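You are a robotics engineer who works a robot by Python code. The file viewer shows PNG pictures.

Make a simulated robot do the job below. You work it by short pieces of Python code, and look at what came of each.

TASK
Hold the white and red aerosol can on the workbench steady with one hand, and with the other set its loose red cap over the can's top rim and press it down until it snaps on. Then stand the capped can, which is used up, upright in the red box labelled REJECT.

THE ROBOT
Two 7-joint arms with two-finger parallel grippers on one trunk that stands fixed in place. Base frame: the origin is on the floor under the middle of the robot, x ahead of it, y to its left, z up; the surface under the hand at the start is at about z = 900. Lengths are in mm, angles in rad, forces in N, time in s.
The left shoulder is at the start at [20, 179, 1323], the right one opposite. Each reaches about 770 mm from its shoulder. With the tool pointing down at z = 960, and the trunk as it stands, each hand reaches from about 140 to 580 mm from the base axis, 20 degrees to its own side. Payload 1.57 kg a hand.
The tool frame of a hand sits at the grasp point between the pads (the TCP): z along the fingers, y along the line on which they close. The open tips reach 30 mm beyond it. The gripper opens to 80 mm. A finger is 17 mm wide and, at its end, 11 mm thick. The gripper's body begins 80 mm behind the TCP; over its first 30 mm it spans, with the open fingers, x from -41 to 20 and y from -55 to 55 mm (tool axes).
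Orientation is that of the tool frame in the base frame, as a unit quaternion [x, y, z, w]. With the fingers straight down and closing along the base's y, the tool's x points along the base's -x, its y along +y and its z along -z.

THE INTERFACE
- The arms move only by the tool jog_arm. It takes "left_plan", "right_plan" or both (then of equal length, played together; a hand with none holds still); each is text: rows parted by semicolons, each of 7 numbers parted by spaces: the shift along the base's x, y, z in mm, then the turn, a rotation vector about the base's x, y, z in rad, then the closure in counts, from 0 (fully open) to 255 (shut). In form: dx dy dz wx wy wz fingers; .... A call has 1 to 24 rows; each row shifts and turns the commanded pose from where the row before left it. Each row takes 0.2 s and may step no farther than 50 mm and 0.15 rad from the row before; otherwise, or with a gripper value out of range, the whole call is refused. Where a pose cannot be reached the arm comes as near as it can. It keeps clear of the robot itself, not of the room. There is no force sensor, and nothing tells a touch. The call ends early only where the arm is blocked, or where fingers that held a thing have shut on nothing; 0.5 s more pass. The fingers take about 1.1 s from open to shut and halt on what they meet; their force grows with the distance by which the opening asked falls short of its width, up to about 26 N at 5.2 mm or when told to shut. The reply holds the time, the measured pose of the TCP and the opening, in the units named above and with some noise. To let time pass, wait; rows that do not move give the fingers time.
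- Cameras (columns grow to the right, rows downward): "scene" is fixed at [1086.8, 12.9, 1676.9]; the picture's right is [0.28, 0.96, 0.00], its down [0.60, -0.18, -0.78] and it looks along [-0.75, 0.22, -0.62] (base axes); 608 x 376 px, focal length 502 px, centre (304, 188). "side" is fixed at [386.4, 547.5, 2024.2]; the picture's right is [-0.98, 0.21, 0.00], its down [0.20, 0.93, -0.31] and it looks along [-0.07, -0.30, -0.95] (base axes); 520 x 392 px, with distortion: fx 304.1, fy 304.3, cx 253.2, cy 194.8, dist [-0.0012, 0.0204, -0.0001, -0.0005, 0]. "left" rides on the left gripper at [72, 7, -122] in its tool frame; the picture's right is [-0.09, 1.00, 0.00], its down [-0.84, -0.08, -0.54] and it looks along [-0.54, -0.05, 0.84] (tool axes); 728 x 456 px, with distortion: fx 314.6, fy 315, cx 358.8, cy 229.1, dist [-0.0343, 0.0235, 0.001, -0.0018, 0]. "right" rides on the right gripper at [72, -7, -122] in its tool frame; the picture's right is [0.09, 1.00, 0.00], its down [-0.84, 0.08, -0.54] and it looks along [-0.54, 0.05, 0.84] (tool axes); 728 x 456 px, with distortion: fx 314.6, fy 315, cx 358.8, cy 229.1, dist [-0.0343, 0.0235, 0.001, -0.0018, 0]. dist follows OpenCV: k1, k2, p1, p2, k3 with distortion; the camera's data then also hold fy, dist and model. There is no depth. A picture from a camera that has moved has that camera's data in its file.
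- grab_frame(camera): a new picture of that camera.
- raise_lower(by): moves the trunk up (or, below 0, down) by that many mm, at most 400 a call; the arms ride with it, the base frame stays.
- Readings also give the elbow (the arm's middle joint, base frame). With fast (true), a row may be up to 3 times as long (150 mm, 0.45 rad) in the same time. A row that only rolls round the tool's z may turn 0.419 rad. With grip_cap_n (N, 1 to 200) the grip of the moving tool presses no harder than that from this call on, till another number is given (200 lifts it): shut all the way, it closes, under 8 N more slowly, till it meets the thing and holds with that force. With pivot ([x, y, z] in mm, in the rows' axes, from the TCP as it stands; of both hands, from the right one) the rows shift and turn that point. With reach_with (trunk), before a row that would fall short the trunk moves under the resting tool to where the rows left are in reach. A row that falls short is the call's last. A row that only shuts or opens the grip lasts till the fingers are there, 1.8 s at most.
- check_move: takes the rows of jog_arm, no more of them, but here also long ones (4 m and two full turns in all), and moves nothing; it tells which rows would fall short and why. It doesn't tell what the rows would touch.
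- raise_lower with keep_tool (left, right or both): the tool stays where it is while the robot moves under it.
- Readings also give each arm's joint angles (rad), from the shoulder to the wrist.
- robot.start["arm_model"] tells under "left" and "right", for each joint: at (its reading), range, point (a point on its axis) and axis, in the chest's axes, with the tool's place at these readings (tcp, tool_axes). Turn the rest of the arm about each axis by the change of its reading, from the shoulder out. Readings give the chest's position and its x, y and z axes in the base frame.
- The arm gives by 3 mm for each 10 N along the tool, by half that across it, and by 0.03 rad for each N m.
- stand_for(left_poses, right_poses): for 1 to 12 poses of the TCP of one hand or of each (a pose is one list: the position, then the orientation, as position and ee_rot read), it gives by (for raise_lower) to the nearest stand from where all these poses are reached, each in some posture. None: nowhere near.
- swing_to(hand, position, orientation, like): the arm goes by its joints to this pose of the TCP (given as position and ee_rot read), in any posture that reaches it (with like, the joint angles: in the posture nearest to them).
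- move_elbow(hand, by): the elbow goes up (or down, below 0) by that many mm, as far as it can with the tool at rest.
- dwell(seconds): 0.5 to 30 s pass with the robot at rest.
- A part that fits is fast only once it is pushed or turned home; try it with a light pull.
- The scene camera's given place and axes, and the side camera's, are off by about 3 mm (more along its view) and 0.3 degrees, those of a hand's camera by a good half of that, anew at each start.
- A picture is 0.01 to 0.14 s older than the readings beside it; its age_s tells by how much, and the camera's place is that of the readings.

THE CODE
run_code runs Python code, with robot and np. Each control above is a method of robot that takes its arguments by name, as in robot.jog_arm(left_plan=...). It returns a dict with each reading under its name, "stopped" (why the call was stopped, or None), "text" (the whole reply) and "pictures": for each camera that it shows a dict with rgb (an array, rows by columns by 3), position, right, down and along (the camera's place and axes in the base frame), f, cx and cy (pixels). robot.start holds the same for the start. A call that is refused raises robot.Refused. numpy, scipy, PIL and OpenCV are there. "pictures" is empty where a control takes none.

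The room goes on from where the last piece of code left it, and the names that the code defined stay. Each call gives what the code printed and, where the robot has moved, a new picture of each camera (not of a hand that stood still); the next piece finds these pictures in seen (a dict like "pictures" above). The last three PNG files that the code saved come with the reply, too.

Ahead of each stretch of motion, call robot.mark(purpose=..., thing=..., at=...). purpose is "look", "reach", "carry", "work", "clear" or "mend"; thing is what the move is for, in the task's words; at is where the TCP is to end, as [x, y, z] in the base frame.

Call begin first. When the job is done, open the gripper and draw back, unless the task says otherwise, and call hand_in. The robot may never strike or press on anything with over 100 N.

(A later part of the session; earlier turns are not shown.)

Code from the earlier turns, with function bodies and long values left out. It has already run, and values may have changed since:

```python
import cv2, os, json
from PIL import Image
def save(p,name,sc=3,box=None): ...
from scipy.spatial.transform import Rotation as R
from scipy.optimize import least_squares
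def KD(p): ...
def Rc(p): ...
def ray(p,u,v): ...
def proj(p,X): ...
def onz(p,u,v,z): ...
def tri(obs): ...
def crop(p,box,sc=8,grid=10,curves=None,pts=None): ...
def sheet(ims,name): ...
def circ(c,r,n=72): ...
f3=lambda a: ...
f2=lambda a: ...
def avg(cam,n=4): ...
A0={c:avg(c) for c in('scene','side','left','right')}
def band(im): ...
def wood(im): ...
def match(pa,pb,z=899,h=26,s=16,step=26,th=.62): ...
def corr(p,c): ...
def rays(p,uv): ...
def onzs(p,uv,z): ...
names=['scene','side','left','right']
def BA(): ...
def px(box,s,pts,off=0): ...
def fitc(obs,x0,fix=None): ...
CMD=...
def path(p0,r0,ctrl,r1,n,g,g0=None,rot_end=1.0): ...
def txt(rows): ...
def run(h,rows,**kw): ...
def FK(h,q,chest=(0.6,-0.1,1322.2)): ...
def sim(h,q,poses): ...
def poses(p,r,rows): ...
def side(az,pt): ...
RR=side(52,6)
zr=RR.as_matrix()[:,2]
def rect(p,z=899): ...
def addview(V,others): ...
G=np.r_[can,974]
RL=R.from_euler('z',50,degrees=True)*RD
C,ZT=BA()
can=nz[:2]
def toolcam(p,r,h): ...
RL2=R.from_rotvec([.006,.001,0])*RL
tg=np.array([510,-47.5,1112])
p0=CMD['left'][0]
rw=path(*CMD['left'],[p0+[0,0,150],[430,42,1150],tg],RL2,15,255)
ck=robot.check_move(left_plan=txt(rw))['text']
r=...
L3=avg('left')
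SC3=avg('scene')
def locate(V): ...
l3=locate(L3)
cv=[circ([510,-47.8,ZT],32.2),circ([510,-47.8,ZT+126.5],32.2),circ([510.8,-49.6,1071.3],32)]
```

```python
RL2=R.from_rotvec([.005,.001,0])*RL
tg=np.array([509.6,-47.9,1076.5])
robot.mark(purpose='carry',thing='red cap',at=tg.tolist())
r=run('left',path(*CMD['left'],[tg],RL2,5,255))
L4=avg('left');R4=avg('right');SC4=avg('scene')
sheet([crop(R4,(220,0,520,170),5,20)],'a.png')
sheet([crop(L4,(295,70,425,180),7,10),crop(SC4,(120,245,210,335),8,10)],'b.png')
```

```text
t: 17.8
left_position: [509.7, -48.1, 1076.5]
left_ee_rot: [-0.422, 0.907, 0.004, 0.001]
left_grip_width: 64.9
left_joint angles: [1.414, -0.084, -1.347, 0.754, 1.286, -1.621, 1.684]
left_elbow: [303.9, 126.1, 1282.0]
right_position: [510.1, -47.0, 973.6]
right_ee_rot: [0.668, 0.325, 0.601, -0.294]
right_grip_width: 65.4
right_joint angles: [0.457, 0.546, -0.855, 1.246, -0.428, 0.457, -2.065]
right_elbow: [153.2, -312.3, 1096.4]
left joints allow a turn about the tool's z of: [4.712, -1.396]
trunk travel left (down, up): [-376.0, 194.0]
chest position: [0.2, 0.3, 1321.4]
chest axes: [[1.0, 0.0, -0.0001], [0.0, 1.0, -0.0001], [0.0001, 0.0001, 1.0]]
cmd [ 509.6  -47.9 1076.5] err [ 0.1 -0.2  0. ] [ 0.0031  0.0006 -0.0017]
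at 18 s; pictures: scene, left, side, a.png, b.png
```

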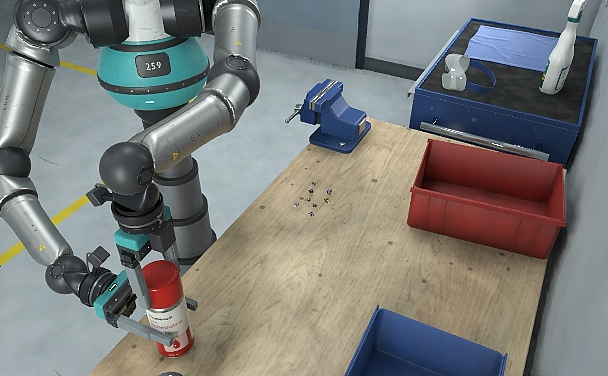

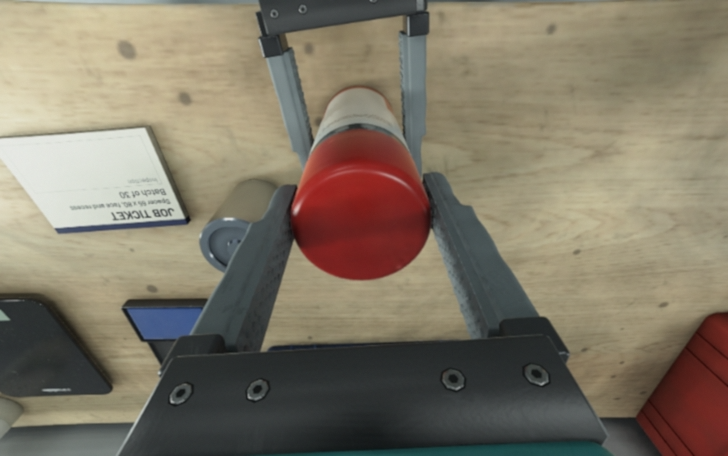

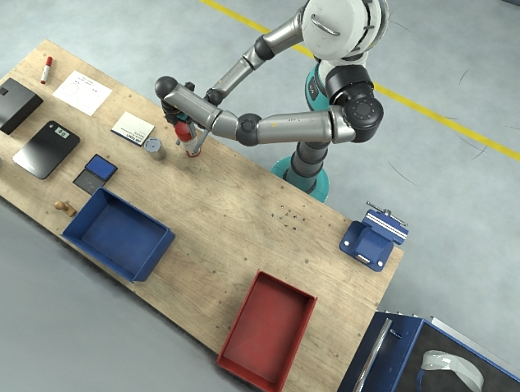

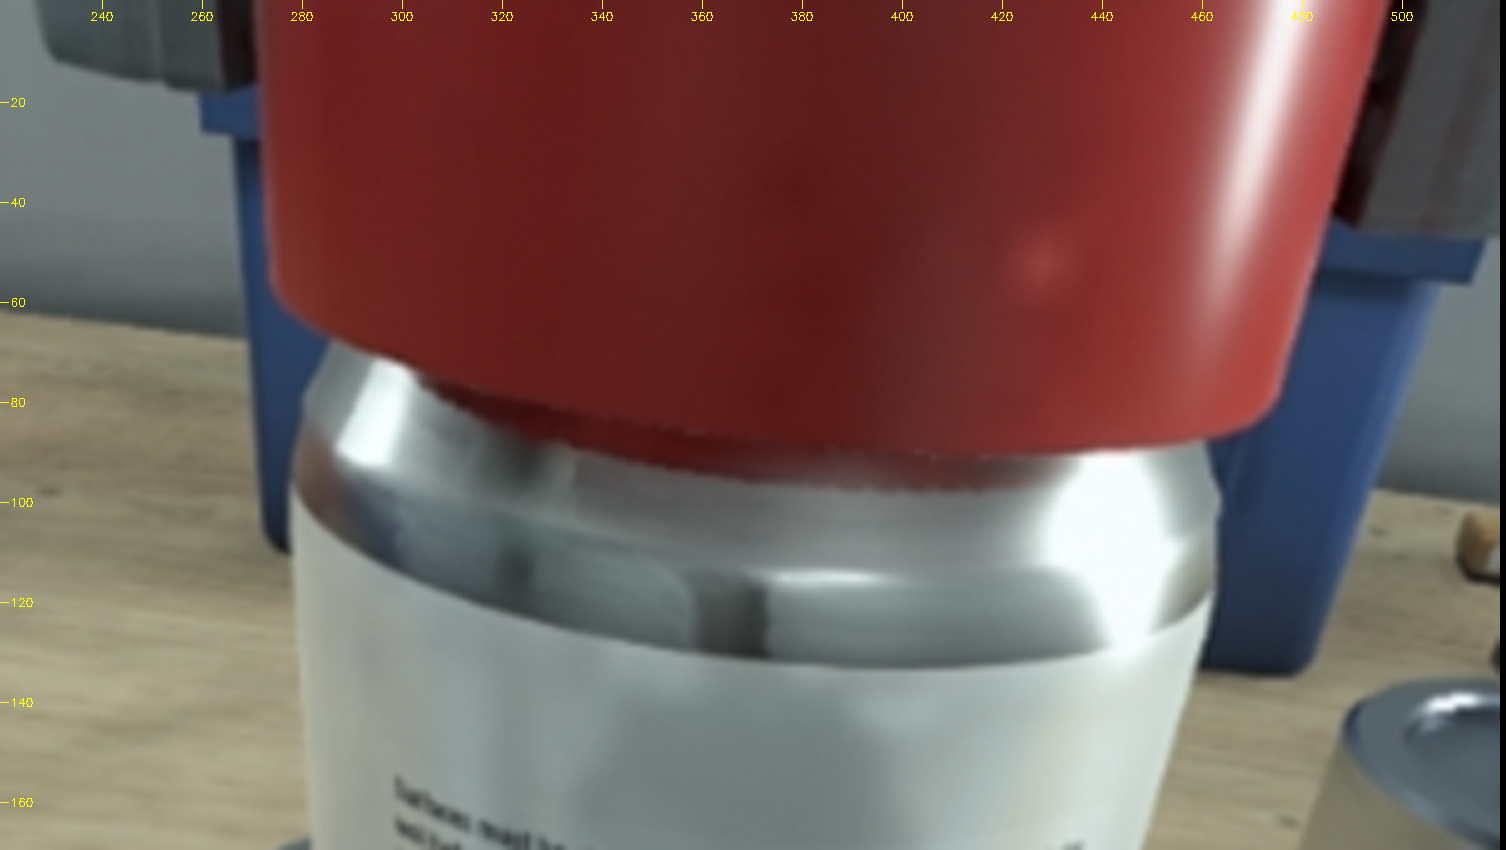

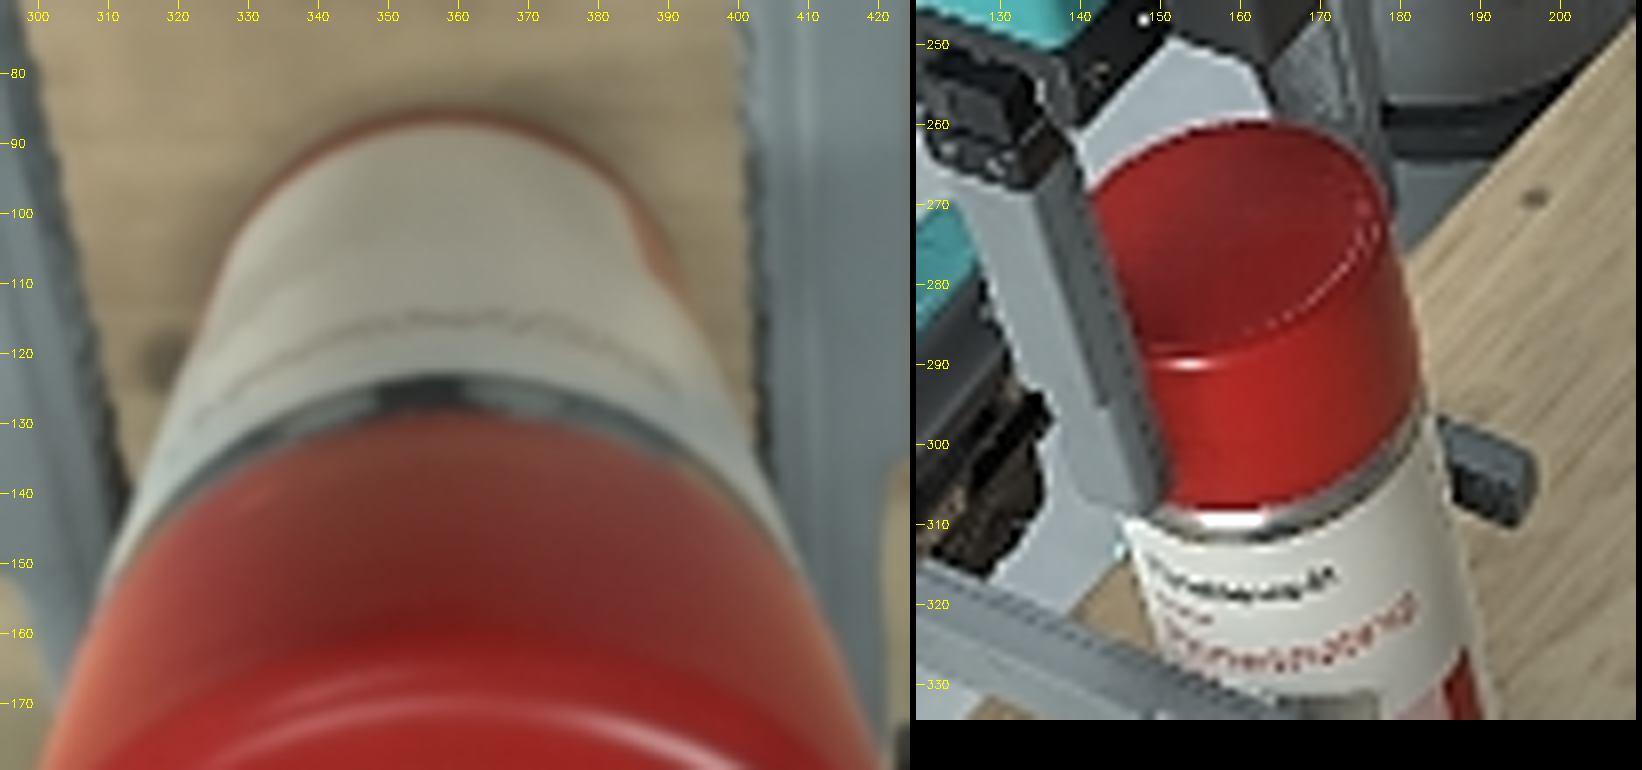

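```python
l4=locate(L4);r4=C(R4);s4=C(SC4)
lab=[(r4,px((220,0),5,[(296,500),(350,555),(450,607),(600,642),(750,660),(900,669),(1050,660),(1170,630),(1210,600)])),
     (l4,px((295,70),7,[(150,520),(250,425),(350,385),(450,373),(550,385),(650,425),(750,510)])),
     (s4,px((120,245),8,[(1160,532),(1230,545),(1310,528),(1390,475)],916))]
cpb=[(r4,px((220,0),5,[(273,290),(330,338),(420,376),(550,412),(700,435),(900,455),(1050,455),(1200,441),(1272,410)])),
     (l4,px((295,70),7,[(150,530),(250,460),(350,422),(470,408),(570,422),(670,462),(780,555)])),
     (s4,px((120,245),8,[(1175,506),(1230,510),(1310,495),(1390,440)],916))]
for n,o in(('label',lab),('cap',cpb)): print(n,fitc(o,[510,-48,1030,32]),fitc(o[:2],[510,-48,1030,32]),fitc(o[1:],[510,-48,1030,32]))
```

```text
locate 268 [ 0.2507  0.1988 -0.0697 -0.0005 -0.0024 -0.0014] 0.05
label (array([ 509.4,  -48.2, 1026.8,   31.9]), np.float64(0.9)) (array([ 509.9,  -47.7, 1026.7,   32.5]), np.float64(0.8)) (array([ 509. ,  -47.9, 1026.2,   31.7]), np.float64(0.3))
cap (array([ 509.7,  -47.8, 1038.3,   32.8]), np.float64(0.9)) (array([ 509.6,  -48.2, 1038.3,   32.5]), np.float64(0.7)) (array([ 509.5,  -47. , 1039. ,   33.4]), np.float64(0.4))
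at 18 s; pictures: none, as the robot has not moved
```

```python
robot.mark(purpose='work',thing='red cap',at=[509.6,-47.9,1064.5])
r=run('left',[np.r_[0,0,dz,0,0,0,255] for dz in(-3,-3.5,-3,-2.5,-2.5,-2,-2,0)])
R5=avg('right',2)
sheet([crop(R5,(220,0,520,170),5,20)],'a.png')
```

```text
t: 19.5
left_position: [509.0, -49.0, 1070.0]
left_ee_rot: [-0.422, 0.907, 0.003, 0.003]
left_grip_width: 64.9
left_joint angles: [1.398, -0.093, -1.349, 0.737, 1.274, -1.606, 1.677]
left_elbow: [305.2, 125.3, 1277.8]
right_position: [510.1, -47.1, 973.6]
right_ee_rot: [0.669, 0.324, 0.602, -0.293]
right_grip_width: 65.4
right_joint angles: [0.461, 0.543, -0.855, 1.239, -0.428, 0.461, -2.063]
right_elbow: [151.4, -312.0, 1098.0]
left joints allow a turn about the tool's z of: [4.712, -1.396]
trunk travel left (down, up): [-376.0, 194.0]
chest position: [-1.0, -0.4, 1323.0]
chest axes: [[1.0, 0.0, 0.0011], [0.0, 1.0, -0.0003], [-0.0011, 0.0003, 1.0]]
cmd [ 509.6  -47.9 1058. ] err [-0.6 -1.1 12. ] [ 0.003  -0.0039 -0.0017]
at 20 s; pictures: scene, left, side, a.png
```

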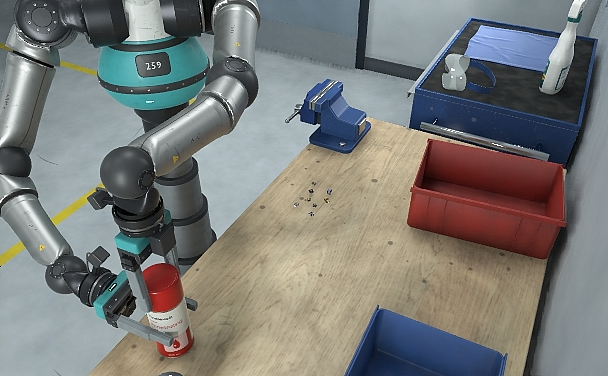

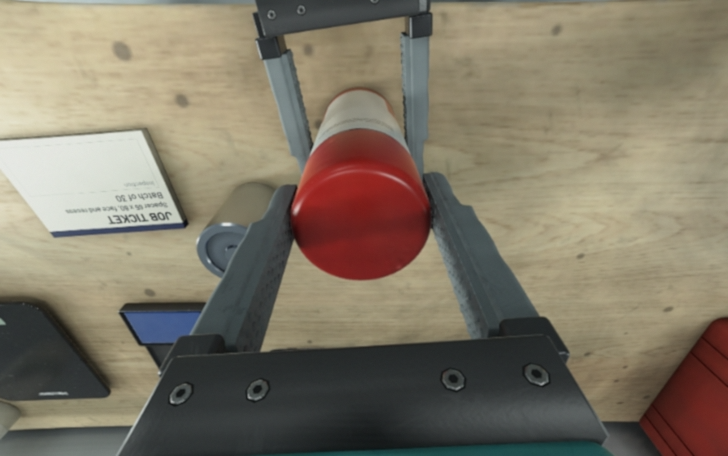

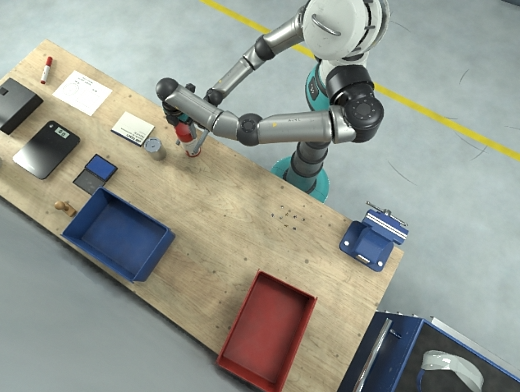

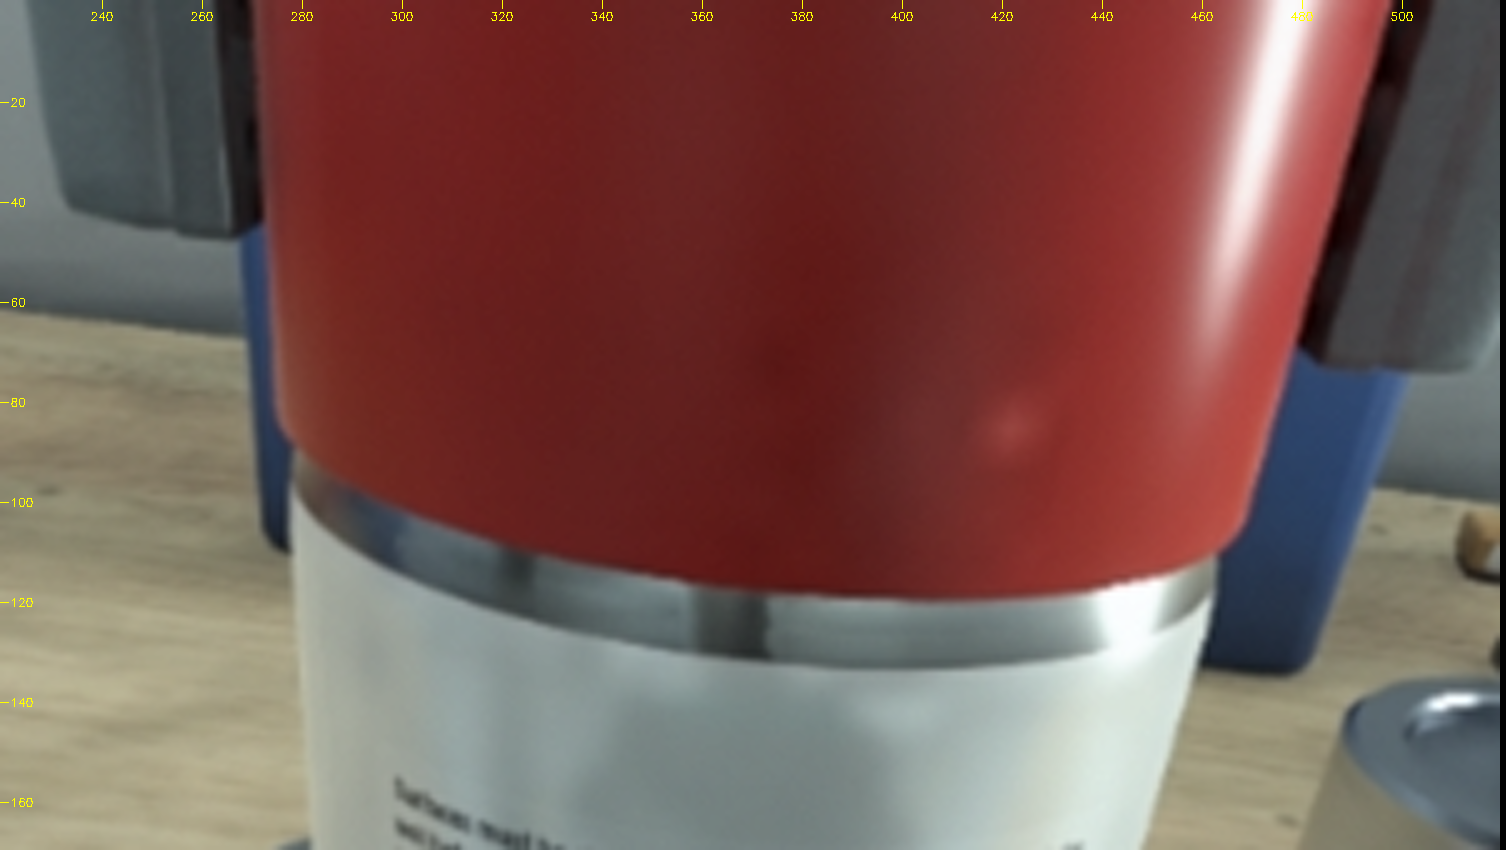

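```python
def seam(V):
    im=V['rgb'].astype(float);red=(im[...,0]-im[...,1])/(im[...,0]+im[...,1]+1);out=[]
    p=C(R4)
    for u in(300,330,350,385,410,435,456):
        col=red[:,u-1:u+2].mean(1);v=np.argmax(col[40:]<.2)+40;v=v-1+(col[v-1]-.2)/(col[v-1]-col[v])
        o,d=ray(p,u,v);e=o[:2]-[509.7,-47.9];a=d[:2]@d[:2];b=e@d[:2];t=(-b-np.sqrt(b*b-a*(e@e-32.5**2)))/a
        out.append((u,round(float(v),1),round(float(o[2]+t*d[2]),1)))
    return out
print(seam(R5))
L5=avg('left',2);l5=locate(L5);print(l5['position']-l4['position'])
sheet([crop(L4,(280,110,445,290),5,20),crop(L5,(280,110,445,290),5,20)],'a.png')
```

```text
[(300, 101.5, 1031.0), (330, 110.8, 1030.9), (350, 114.5, 1030.9), (385, 118.6, 1030.9), (410, 119.4, 1030.8), (435, 117.8, 1030.8), (456, 113.0, 1030.6)]
locate 270 [ 2.929e-01  8.616e-01 -1.754e-01  9.000e-04  9.000e-04  5.000e-04] 0.06
[-0.58303667 -0.72162892 -7.45816783]
at 20 s; pictures: a.png
```

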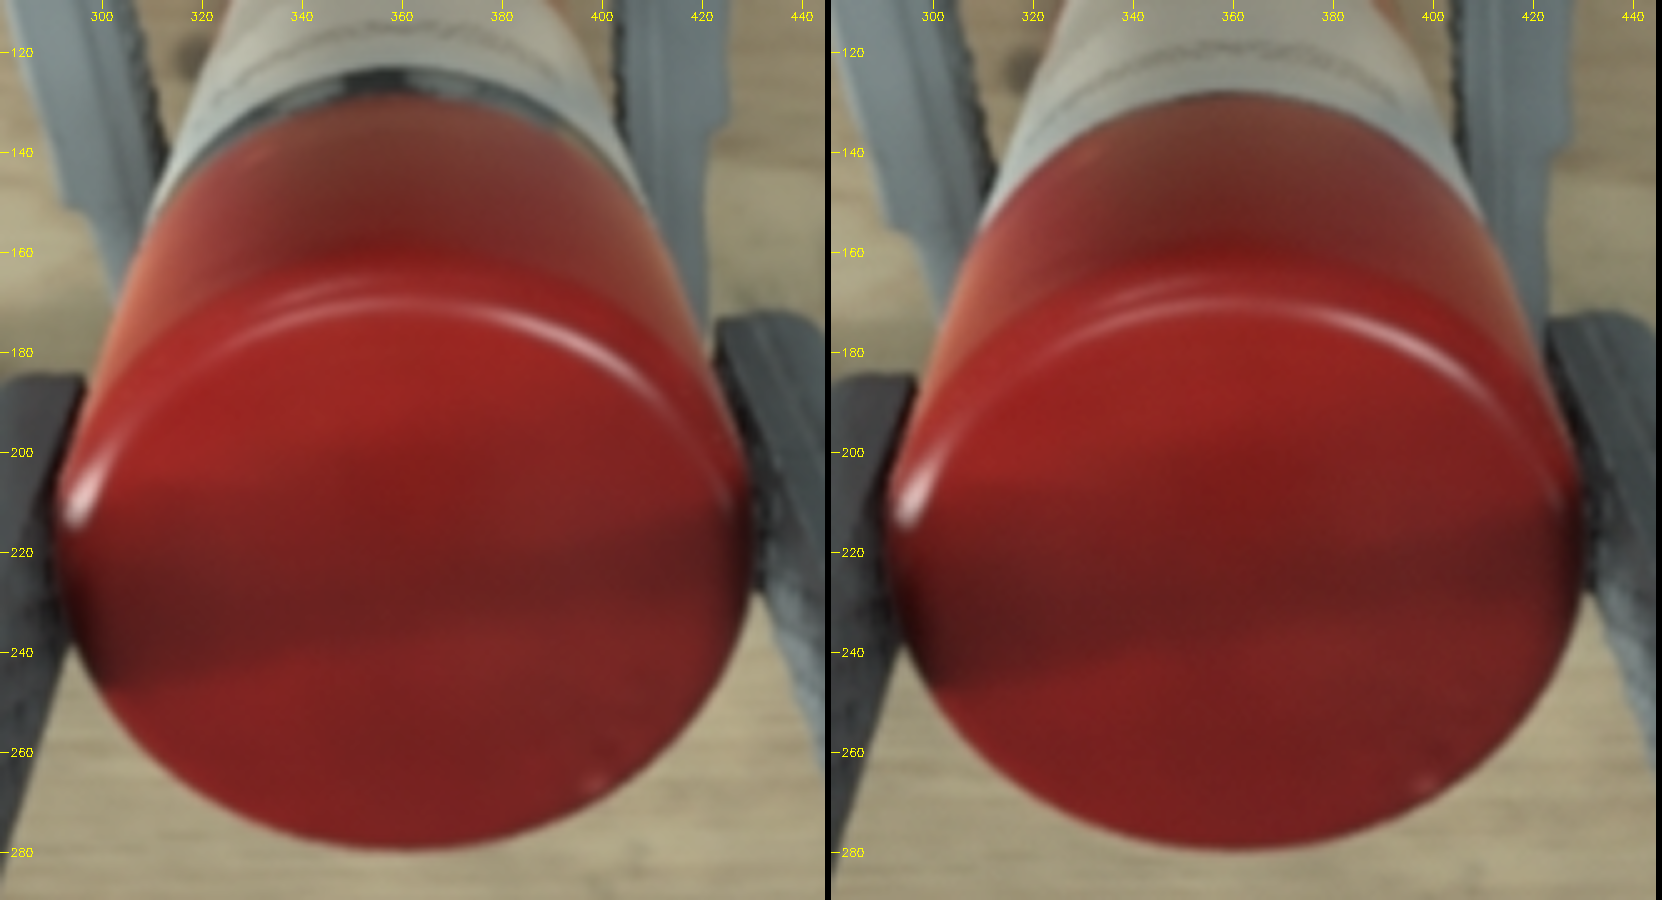

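```python
robot.mark(purpose='work',thing='red cap',at=[509.6,-47.9,1072.3])
r=run('left',[np.r_[0,0,dz,0,0,0,255] for dz in(4,4,3,2,1.3)])
R6=avg('right',2);print(seam(R6))
sheet([crop(R6,(220,0,520,170),5,20)],'a.png')
```

```text
t: 20.9
left_position: [509.7, -47.8, 1070.9]
left_ee_rot: [-0.422, 0.907, 0.004, 0.002]
left_grip_width: 64.9
left_joint angles: [1.398, -0.086, -1.344, 0.754, 1.272, -1.613, 1.684]
left_elbow: [304.8, 126.6, 1280.6]
right_position: [509.9, -46.7, 973.6]
right_ee_rot: [0.668, 0.325, 0.601, -0.294]
right_grip_width: 65.4
right_joint angles: [0.461, 0.548, -0.859, 1.251, -0.428, 0.454, -2.059]
right_elbow: [149.9, -316.3, 1096.2]
left joints allow a turn about the tool's z of: [4.712, -1.396]
trunk travel left (down, up): [-376.0, 194.0]
chest position: [0.3, 0.3, 1321.6]
chest axes: [[1.0, 0.0, -0.0002], [0.0, 1.0, 0.0], [0.0002, 0.0, 1.0]]
cmd [ 509.6  -47.9 1072.3] err [ 0.1  0.1 -1.4] [ 0.0039 -0.0012 -0.0017]
[(300, 101.1, 1031.0), (330, 110.5, 1030.9), (350, 114.1, 1031.0), (385, 118.2, 1031.0), (410, 119.2, 1030.9), (435, 117.7, 1030.8), (456, 112.8, 1030.6)]
at 21 s; pictures: scene, side, a.png
```

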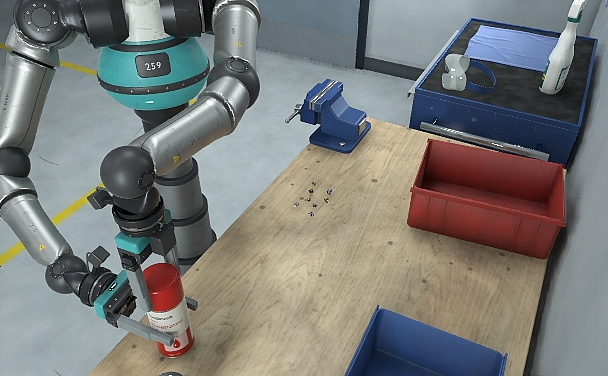

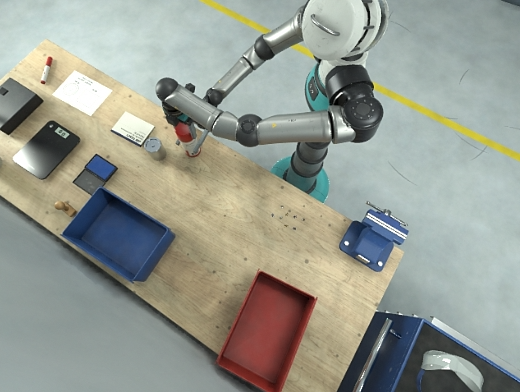

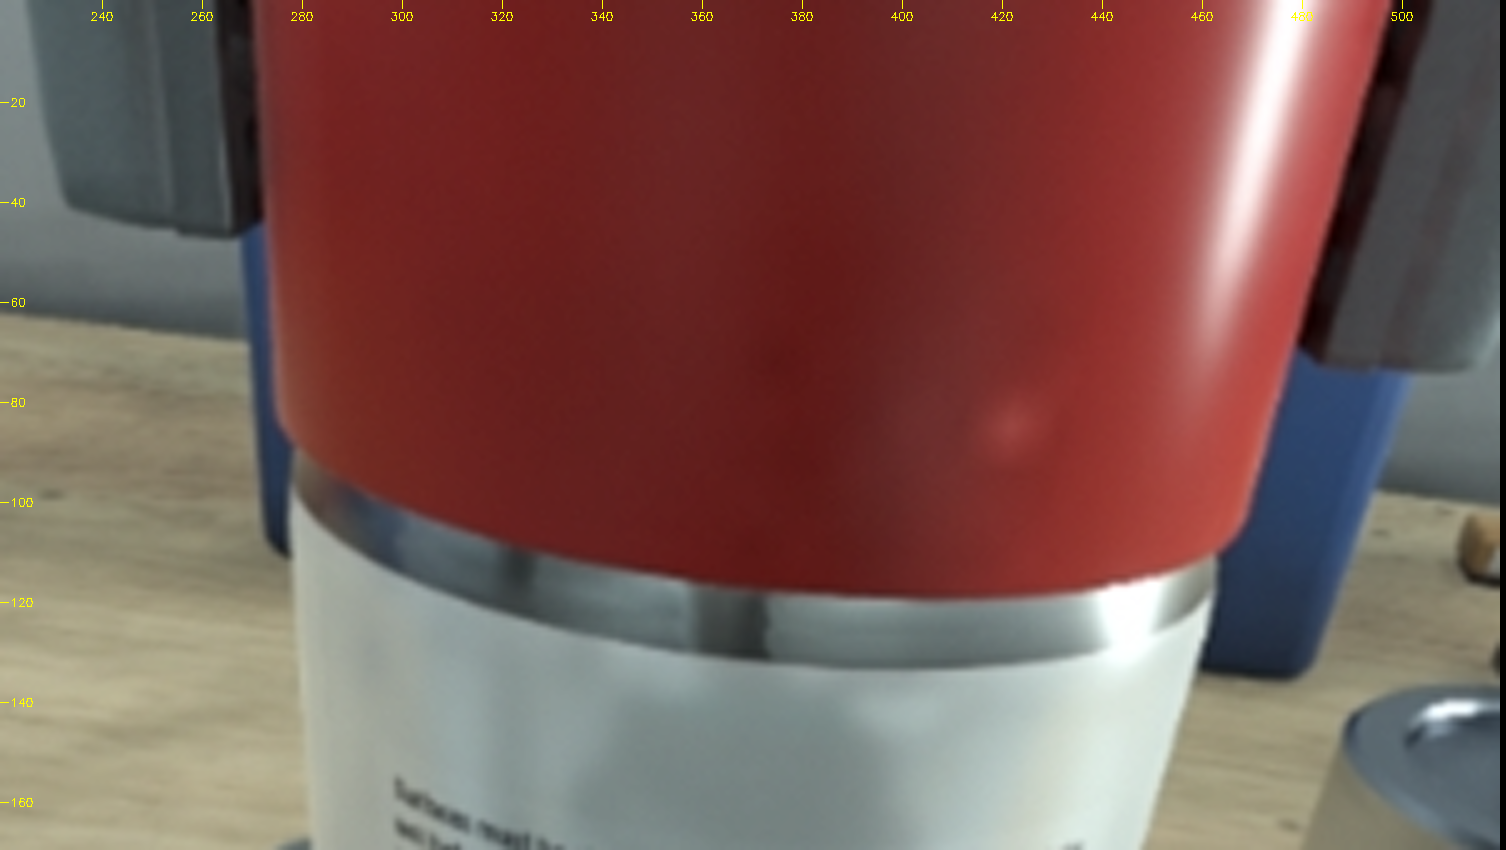

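```python
L6=avg('left',2);l6=locate(L6);print('left cam',l6['position']-l5['position'])
SC6=avg('scene',4)
def shift(a,b,box):
    x0,y0,x1,y1=box;g=lambda p:p['rgb'][y0:y1,x0:x1].astype('f4').mean(2)
    return cv2.findTransformECC(g(a),g(b),np.eye(2,3,dtype='f4'),cv2.MOTION_TRANSLATION)[1][:,2].round(2)
for bx in[(480,130,600,270),(590,235,720,360),(10,60,200,200),(0,280,110,440),(500,60,570,125)]: print(bx,shift(R4,R5,bx),shift(R4,R6,bx))
print('can in scene',shift(SC4,SC6,(155,315,190,355)),'ref',shift(SC4,SC6,(280,170,340,225)))
```

```text
locate 265 [-1.4752e+00  1.1339e+00  6.3600e-01  3.0000e-04 -1.2000e-03 -7.0000e-04] 0.06
left cam [0.42832965 0.41409508 1.16713362]
(480, 130, 600, 270) [-0.08 -0.25] [0.16 1.26]
(590, 235, 720, 360) [-0.19 -0.34] [-0.17  1.07]
(10, 60, 200, 200) [-0.34 -0.25] [0.53 0.87]
(0, 280, 110, 440) [ 0.16 -0.02] [0.72 1.16]
(500, 60, 570, 125) [ 0.29 -0.21] [0.6  0.44]
can in scene [ 0.19 -0.31] ref [-0.01  0.01]
at 21 s; pictures: none, as the robot has not moved
```

```python
tg=G-115*zr+[0,0,15]
rw=[np.zeros(7)]+path(*CMD['right'],[G-60*zr,tg],RR,7,0)
ck=robot.check_move(right_plan=txt(rw))['text'];print(ck)
if ck.startswith('every'):
    robot.mark(purpose='clear',thing='white and red aerosol can',at=tg.tolist())
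    r=run('right',rw)
sc,si,le,ri=[C(A0[n]) for n in names]
bc=np.array([tri([(sc,f3(1236),f3(566)),(si,f3(778),f3(813)),(le,f2(880),f2(283))])[0],tri([(sc,f3(1287),f3(420)),(si,f3(950),f3(895))])[0],tri([(sc,f3(1694),f3(668)),(si,f3(652),f3(1087)),(le,f2(1213),f2(513))])[0]]);print(bc)
```

```text
every row is in reach
t: 23.2
left_position: [509.8, -47.5, 1071.7]
left_ee_rot: [-0.422, 0.907, 0.004, 0.002]
left_grip_width: 64.9
left_joint angles: [1.401, -0.087, -1.342, 0.749, 1.272, -1.614, 1.681]
left_elbow: [307.2, 128.5, 1278.4]
right_position: [439.7, -137.4, 1000.5]
right_ee_rot: [0.669, 0.325, 0.6, -0.293]
right_grip_width: 79.8
right_joint angles: [0.178, 0.871, -0.668, 1.58, -0.344, 0.503, -2.065]
right_elbow: [76.1, -392.3, 1127.3]
right joints allow a turn about the tool's z of: [6.109, -1.396]
trunk travel left (down, up): [-376.0, 194.0]
chest position: [0.4, 0.3, 1321.6]
chest axes: [[1.0, 0.0, -0.0003], [0.0, 1.0, 0.0], [0.0003, 0.0, 1.0]]
cmd [ 440.1 -137.4 1001. ] err [-0.4  0.  -0.5] [-0.0011  0.0034 -0.0013]
[[ 350.68455736  481.46028965 1010.20075599]
 [ 191.3765478   602.90344007 1010.6828346 ]
 [ 531.01203848  716.70193766 1011.53088758]]
at 23 s; pictures: scene, right, side
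```

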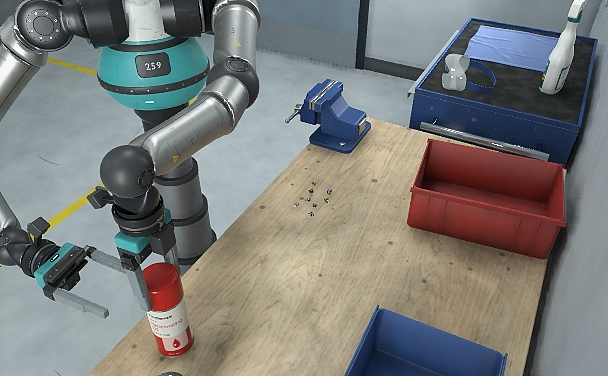

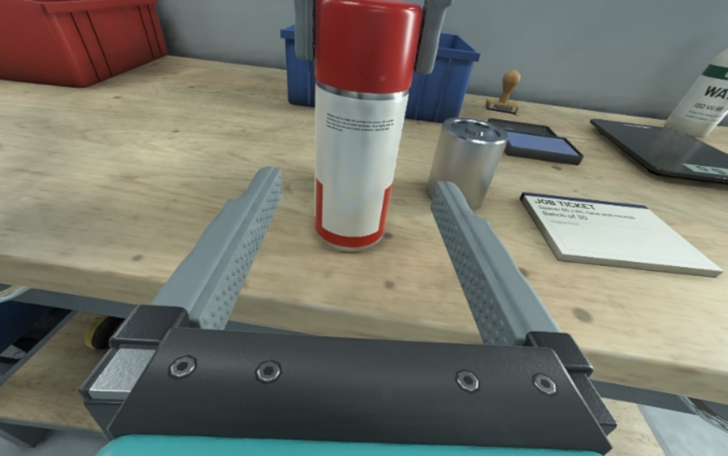

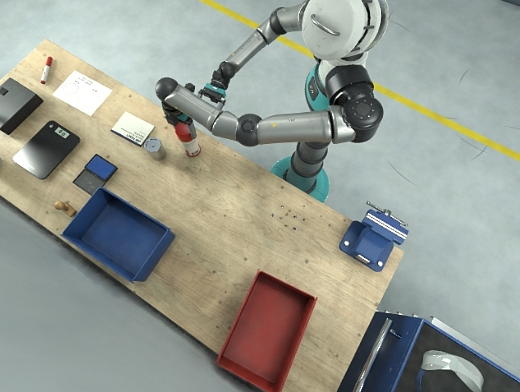

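```python
DEST=np.array([321,606,1072.])
p0=CMD['left'][0];MID=np.array([405,335,1195.])
rw=path(*CMD['left'],[p0+[0,0,70],[450,170,1170],MID],RL2,15,255)
rest=[np.r_[np.r_[DEST[:2],1208]-MID,0,0,0,255],np.r_[0,0,-140,0,0,0,255]]
ck=robot.check_move(left_plan=txt(rw+rest))['text'];print(ck)
if ck.startswith('every'):
    robot.mark(purpose='carry',thing='capped can',at=DEST.tolist())
    r=run('left',rw)
    L7=avg('left',2)
    Image.fromarray(L7['rgb'][0:340,400:728]).rotate(180).resize((984,1020),Image.LANCZOS).save('a.png')
```

```text
every row is in reach
t: 26.8
left_position: [404.4, 336.5, 1195.3]
left_ee_rot: [-0.422, 0.907, 0.004, 0.002]
left_grip_width: 64.9
left_joint angles: [1.525, 1.141, -1.227, 1.646, 1.567, -1.878, 1.37]
left_elbow: [167.4, 431.6, 1323.4]
right_position: [439.9, -137.0, 1000.4]
right_ee_rot: [0.669, 0.325, 0.601, -0.294]
right_grip_width: 79.8
right_joint angles: [0.178, 0.864, -0.668, 1.573, -0.344, 0.508, -2.068]
right_elbow: [78.6, -388.6, 1129.3]
left joints allow a turn about the tool's z of: [4.363, -1.571]
trunk travel left (down, up): [-376.0, 194.0]
chest position: [-0.4, -0.2, 1324.0]
chest axes: [[1.0, 0.0, -0.0002], [0.0, 1.0, -0.0001], [0.0002, 0.0001, 1.0]]
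cmd [ 405.  335. 1195.] err [-0.6  1.5  0.3] [ 0.0039 -0.0012 -0.0017]
at 27 s; pictures: scene, left, side, a.png
```

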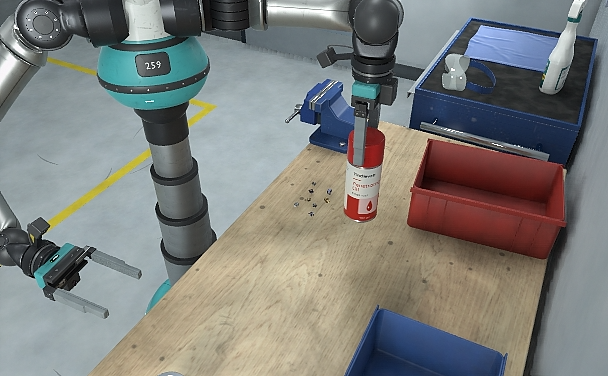

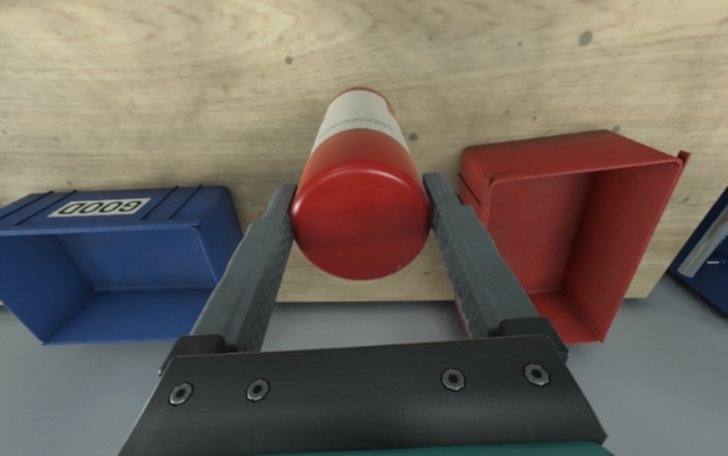

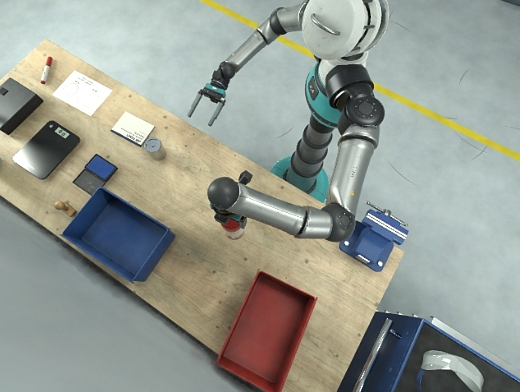

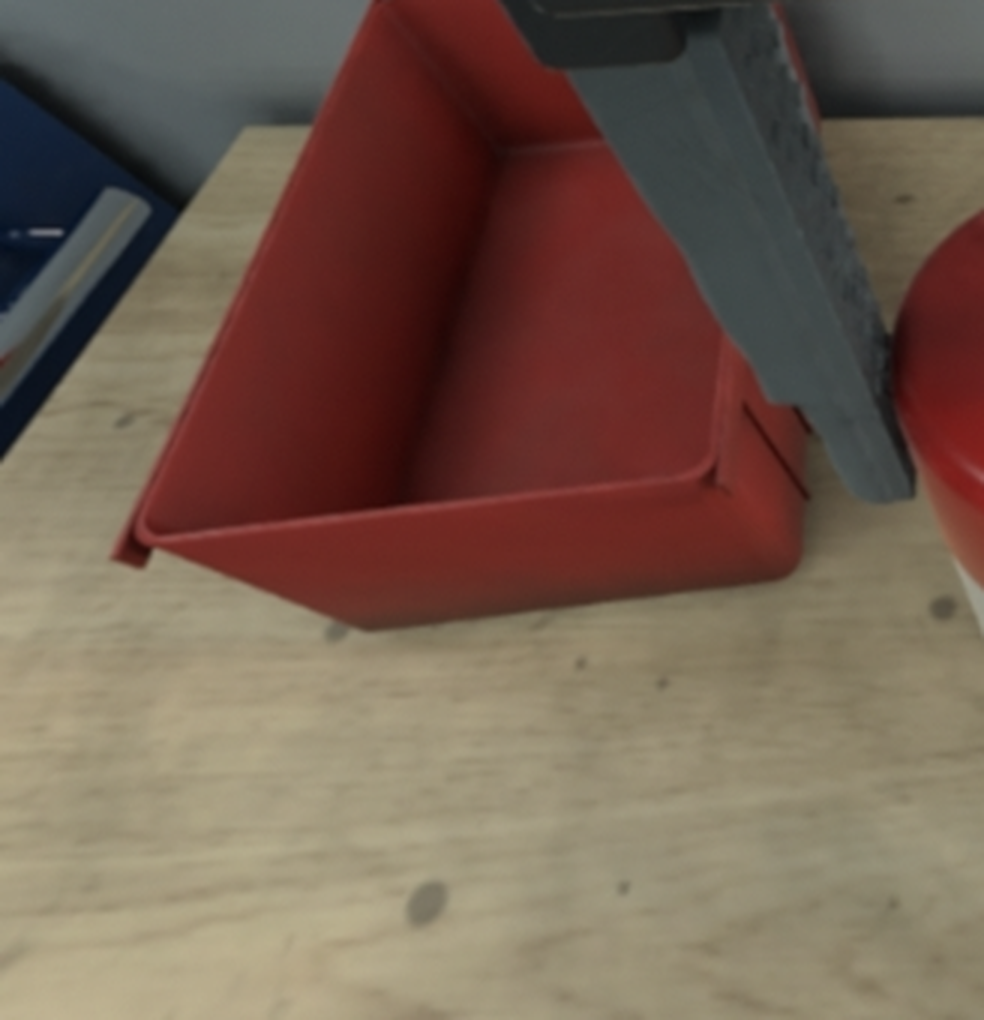

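```python
DEST=np.array([321,606,1071.])
D=lambda z:np.r_[DEST[:2],z]
rw=path(*CMD['left'],[[360,480,1220],D(1235),D(1235),D(1085)],RL2,18,255)+[np.r_[0,0,dz,0,0,0,255] for dz in(-6,-4,-2.5,-1.5)]
ax=(bc[2]-bc[0])[:2];ax/=np.linalg.norm(ax);ay=np.array([-ax[1],ax[0]])
tr=np.array([[(p[:2]-bc[0][:2])@ax,(p[:2]-bc[0][:2])@ay,p[2]-169.3] for p,_ in poses(*CMD['left'],rw)]);print(tr.round().tolist())
ok=all(z>1030 or (a>58 and b>58) or a<-60 for a,b,z in tr)
ck=robot.check_move(left_plan=txt(rw))['text'];print(ck,ok)
if ok and ck.startswith('every'):
    robot.mark(purpose='carry',thing='capped can',at=DEST.tolist())
    r=run('left',rw)
```

```text
[[-78.0, -124.0, 1027.0], [-69.0, -113.0, 1030.0], [-59.0, -98.0, 1032.0], [-47.0, -81.0, 1036.0], [-34.0, -62.0, 1039.0], [-19.0, -41.0, 1043.0], [-3.0, -19.0, 1046.0], [13.0, 4.0, 1049.0], [30.0, 28.0, 1051.0], [47.0, 51.0, 1051.0], [63.0, 74.0, 1045.0], [74.0, 90.0, 1027.0], [79.0, 96.0, 1002.0], [80.0, 98.0, 979.0], [81.0, 99.0, 958.0], [81.0, 99.0, 940.0], [81.0, 99.0, 926.0], [81.0, 99.0, 916.0], [81.0, 99.0, 910.0], [81.0, 99.0, 906.0], [81.0, 99.0, 903.0], [81.0, 99.0, 902.0]]
every row is in reach True
t: 31.4
left_position: [321.8, 607.6, 1073.0]
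left_ee_rot: [-0.421, 0.907, 0.003, 0.003]
left_grip_width: 64.9
left_joint angles: [1.185, 1.401, -1.234, 0.958, 1.539, -1.492, 0.417]
left_elbow: [94.9, 461.4, 1302.0]
right_position: [439.6, -137.4, 1000.6]
right_ee_rot: [0.669, 0.325, 0.601, -0.294]
right_grip_width: 79.8
right_joint angles: [0.178, 0.866, -0.668, 1.571, -0.344, 0.508, -2.068]
right_elbow: [78.6, -388.6, 1129.3]
left joints allow a turn about the tool's z of: [3.316, -2.443]
trunk travel left (down, up): [-376.0, 194.0]
chest position: [-0.8, -0.5, 1324.1]
chest axes: [[1.0, 0.0, 0.0001], [0.0, 1.0, 0.0001], [-0.0001, -0.0001, 1.0]]
cmd [ 321.  606. 1071.] err [0.8 1.6 2. ] [ 0.003  -0.0039 -0.0035]
at 31 s; pictures: scene, left, side
```

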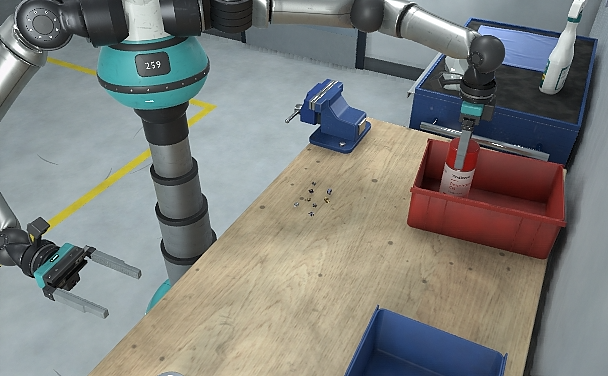

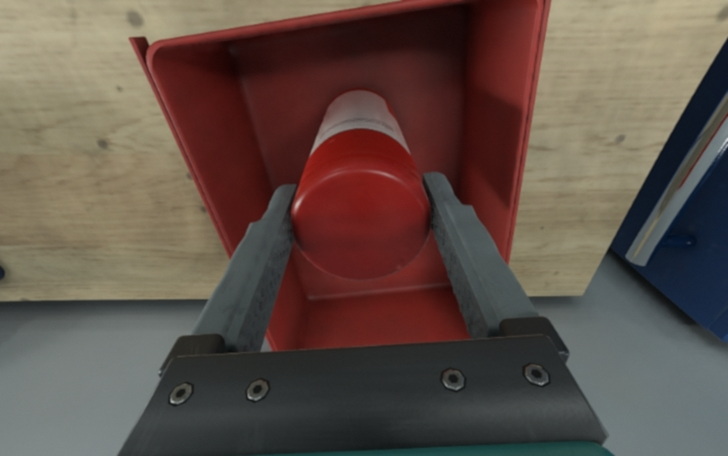

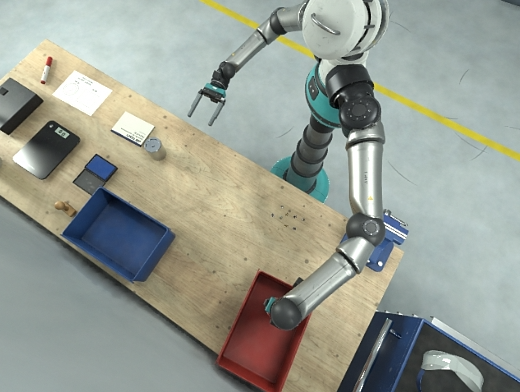

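```python
END=np.array([295,530,1205.])
rw=[np.zeros(7)]+path(*CMD['left'],[D(1160),D(1195),END],RL2,9,0)
print([p.round().tolist() for p,_ in poses(*CMD['left'],rw)])
ck=robot.check_move(left_plan=txt(rw))['text'];print(ck)
if ck.startswith('every'):
    robot.mark(purpose='clear',thing='capped can',at=END.tolist())
    r=run('left',rw)
    SF=C(avg('scene'));SD=C(avg('side'))
    cv=[circ([321.5,607.5,1034],32.5,36),circ([321.5,607.5,1076],32,36)]
    sheet([crop(SF,(395,115,580,270),5,20,curves=cv),crop(SD,(205,260,330,392),6,20,curves=cv)],'a.png')
    sheet([cv2.resize(cv2.absdiff(SF['rgb'],A0['scene']['rgb']),None,fx=1.6,fy=1.6),cv2.resize(cv2.absdiff(SD['rgb'],A0['side']['rgb']),None,fx=1.6,fy=1.6)],'b.png')
```

```text
[[321.0, 606.0, 1071.0], [321.0, 606.0, 1082.0], [321.0, 606.0, 1100.0], [321.0, 605.0, 1123.0], [320.0, 602.0, 1148.0], [317.0, 594.0, 1173.0], [311.0, 577.0, 1191.0], [304.0, 557.0, 1199.0], [299.0, 540.0, 1203.0], [295.0, 530.0, 1205.0]]
every row is in reach
t: 34.3
left_position: [295.0, 527.3, 1205.2]
left_ee_rot: [-0.421, 0.907, 0.003, 0.003]
left_grip_width: 79.7
left_joint angles: [1.379, 1.581, -1.063, 1.475, 1.534, -1.885, 0.757]
left_elbow: [44.6, 469.9, 1331.8]
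right_position: [439.8, -137.1, 1000.5]
right_ee_rot: [0.669, 0.325, 0.6, -0.294]
right_grip_width: 79.8
right_joint angles: [0.178, 0.866, -0.668, 1.573, -0.344, 0.508, -2.068]
right_elbow: [78.6, -388.6, 1129.3]
left joints allow a turn about the tool's z of: [3.665, -2.094]
trunk travel left (down, up): [-377.0, 193.0]
chest position: [-0.6, -0.3, 1324.0]
chest axes: [[1.0, 0.0, 0.0], [0.0, 1.0, 0.0], [0.0, 0.0, 1.0]]
cmd [ 295.  530. 1205.] err [ 0.  -2.7  0.2] [ 0.003  -0.0039 -0.0035]
at 34 s; pictures: scene, left, side, a.png, b.png
```

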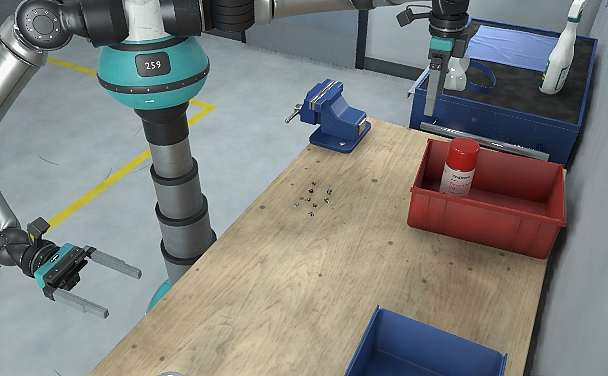

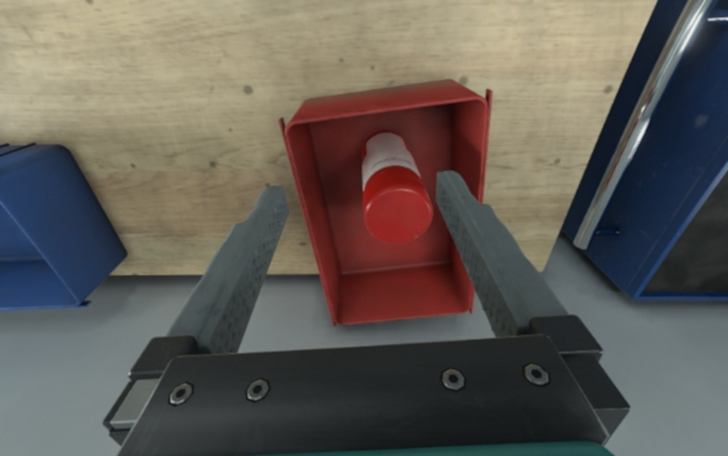

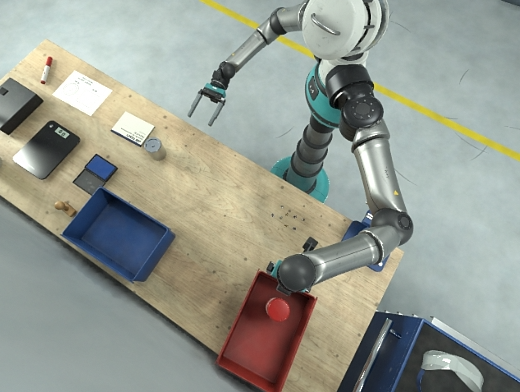

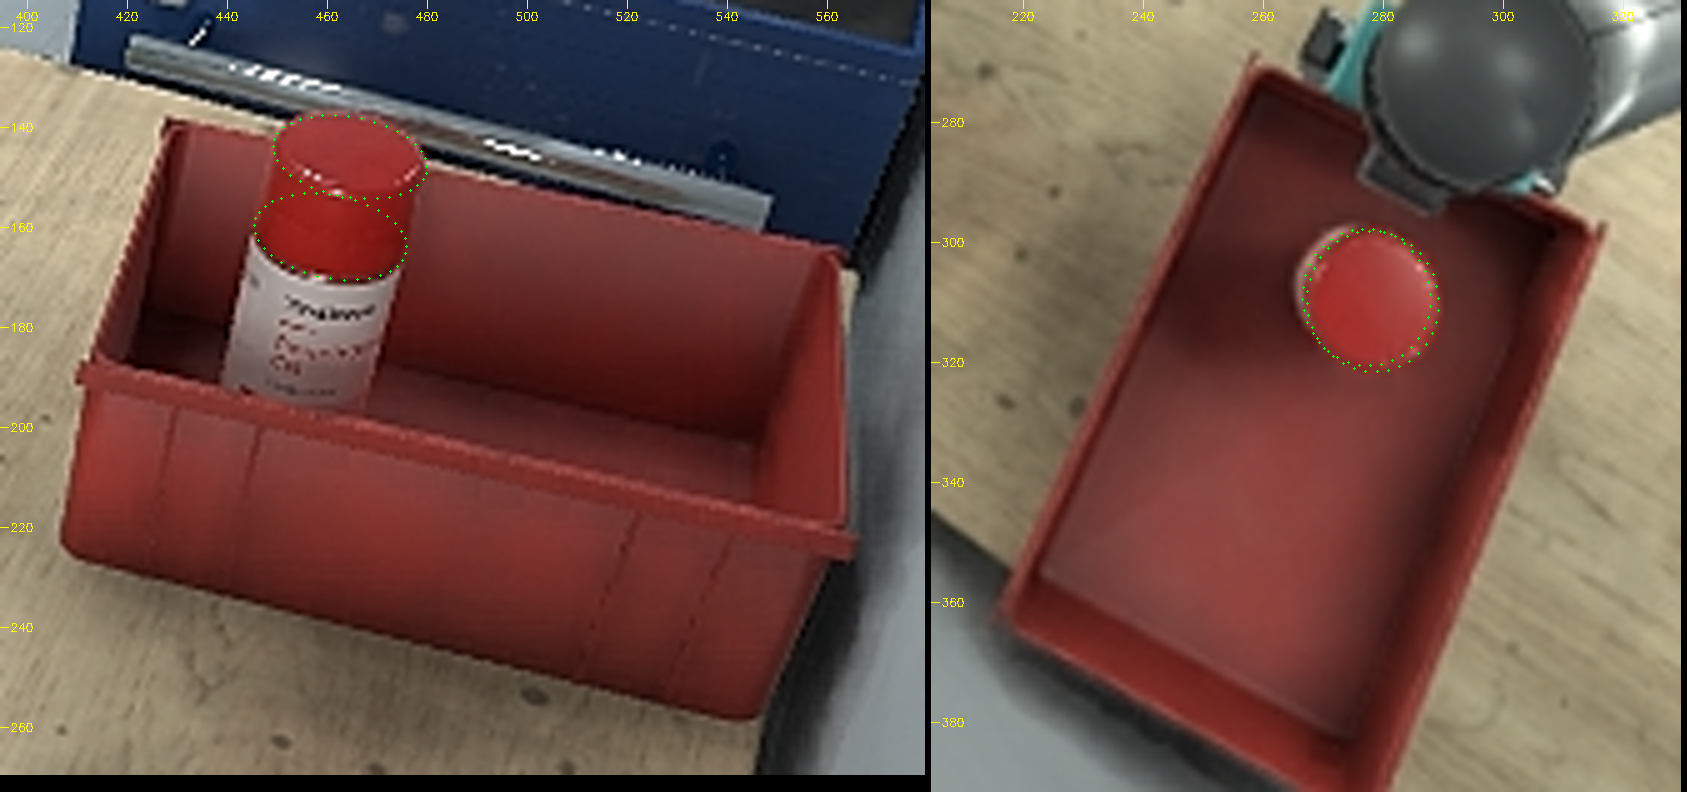

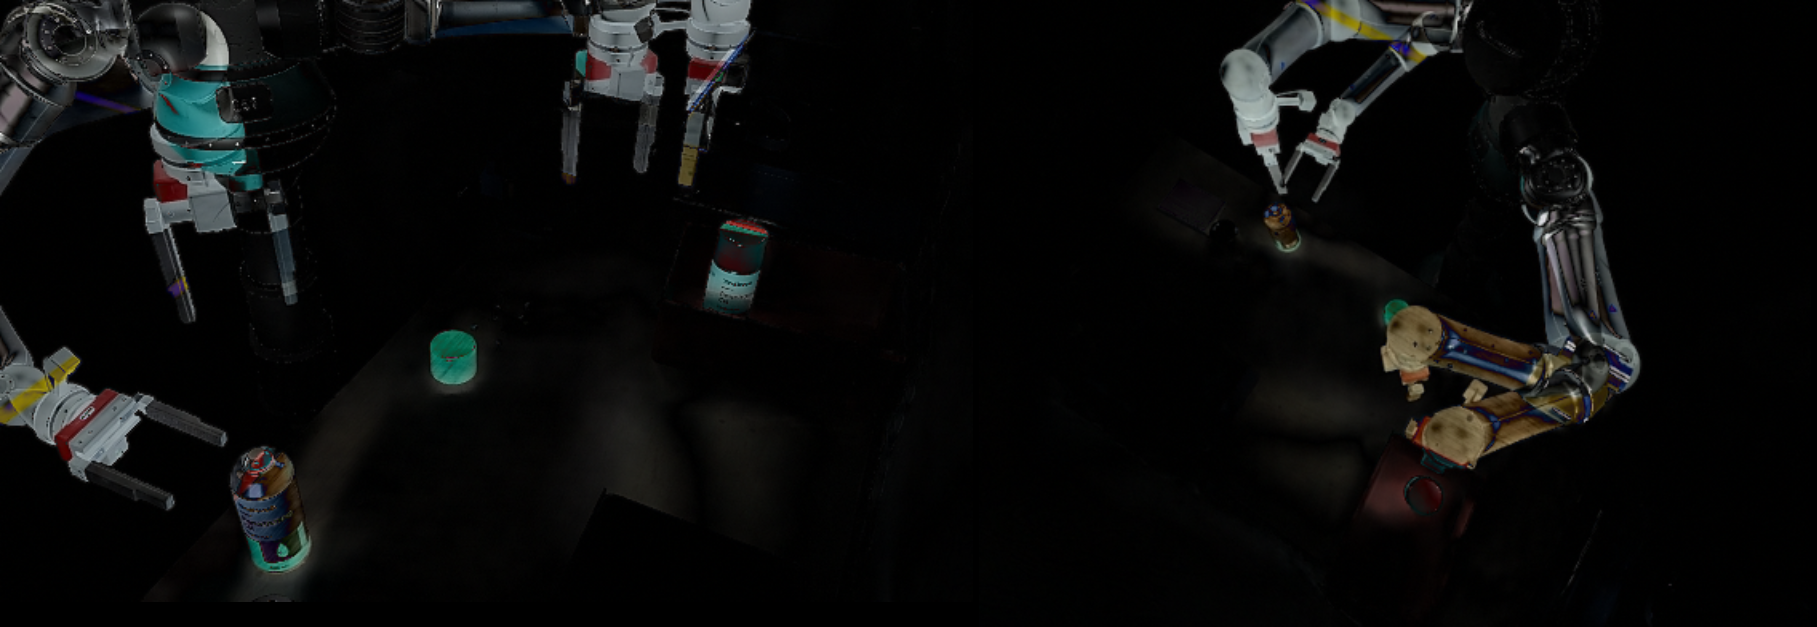

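Request:
hand_in()

```text
Handed in.
```

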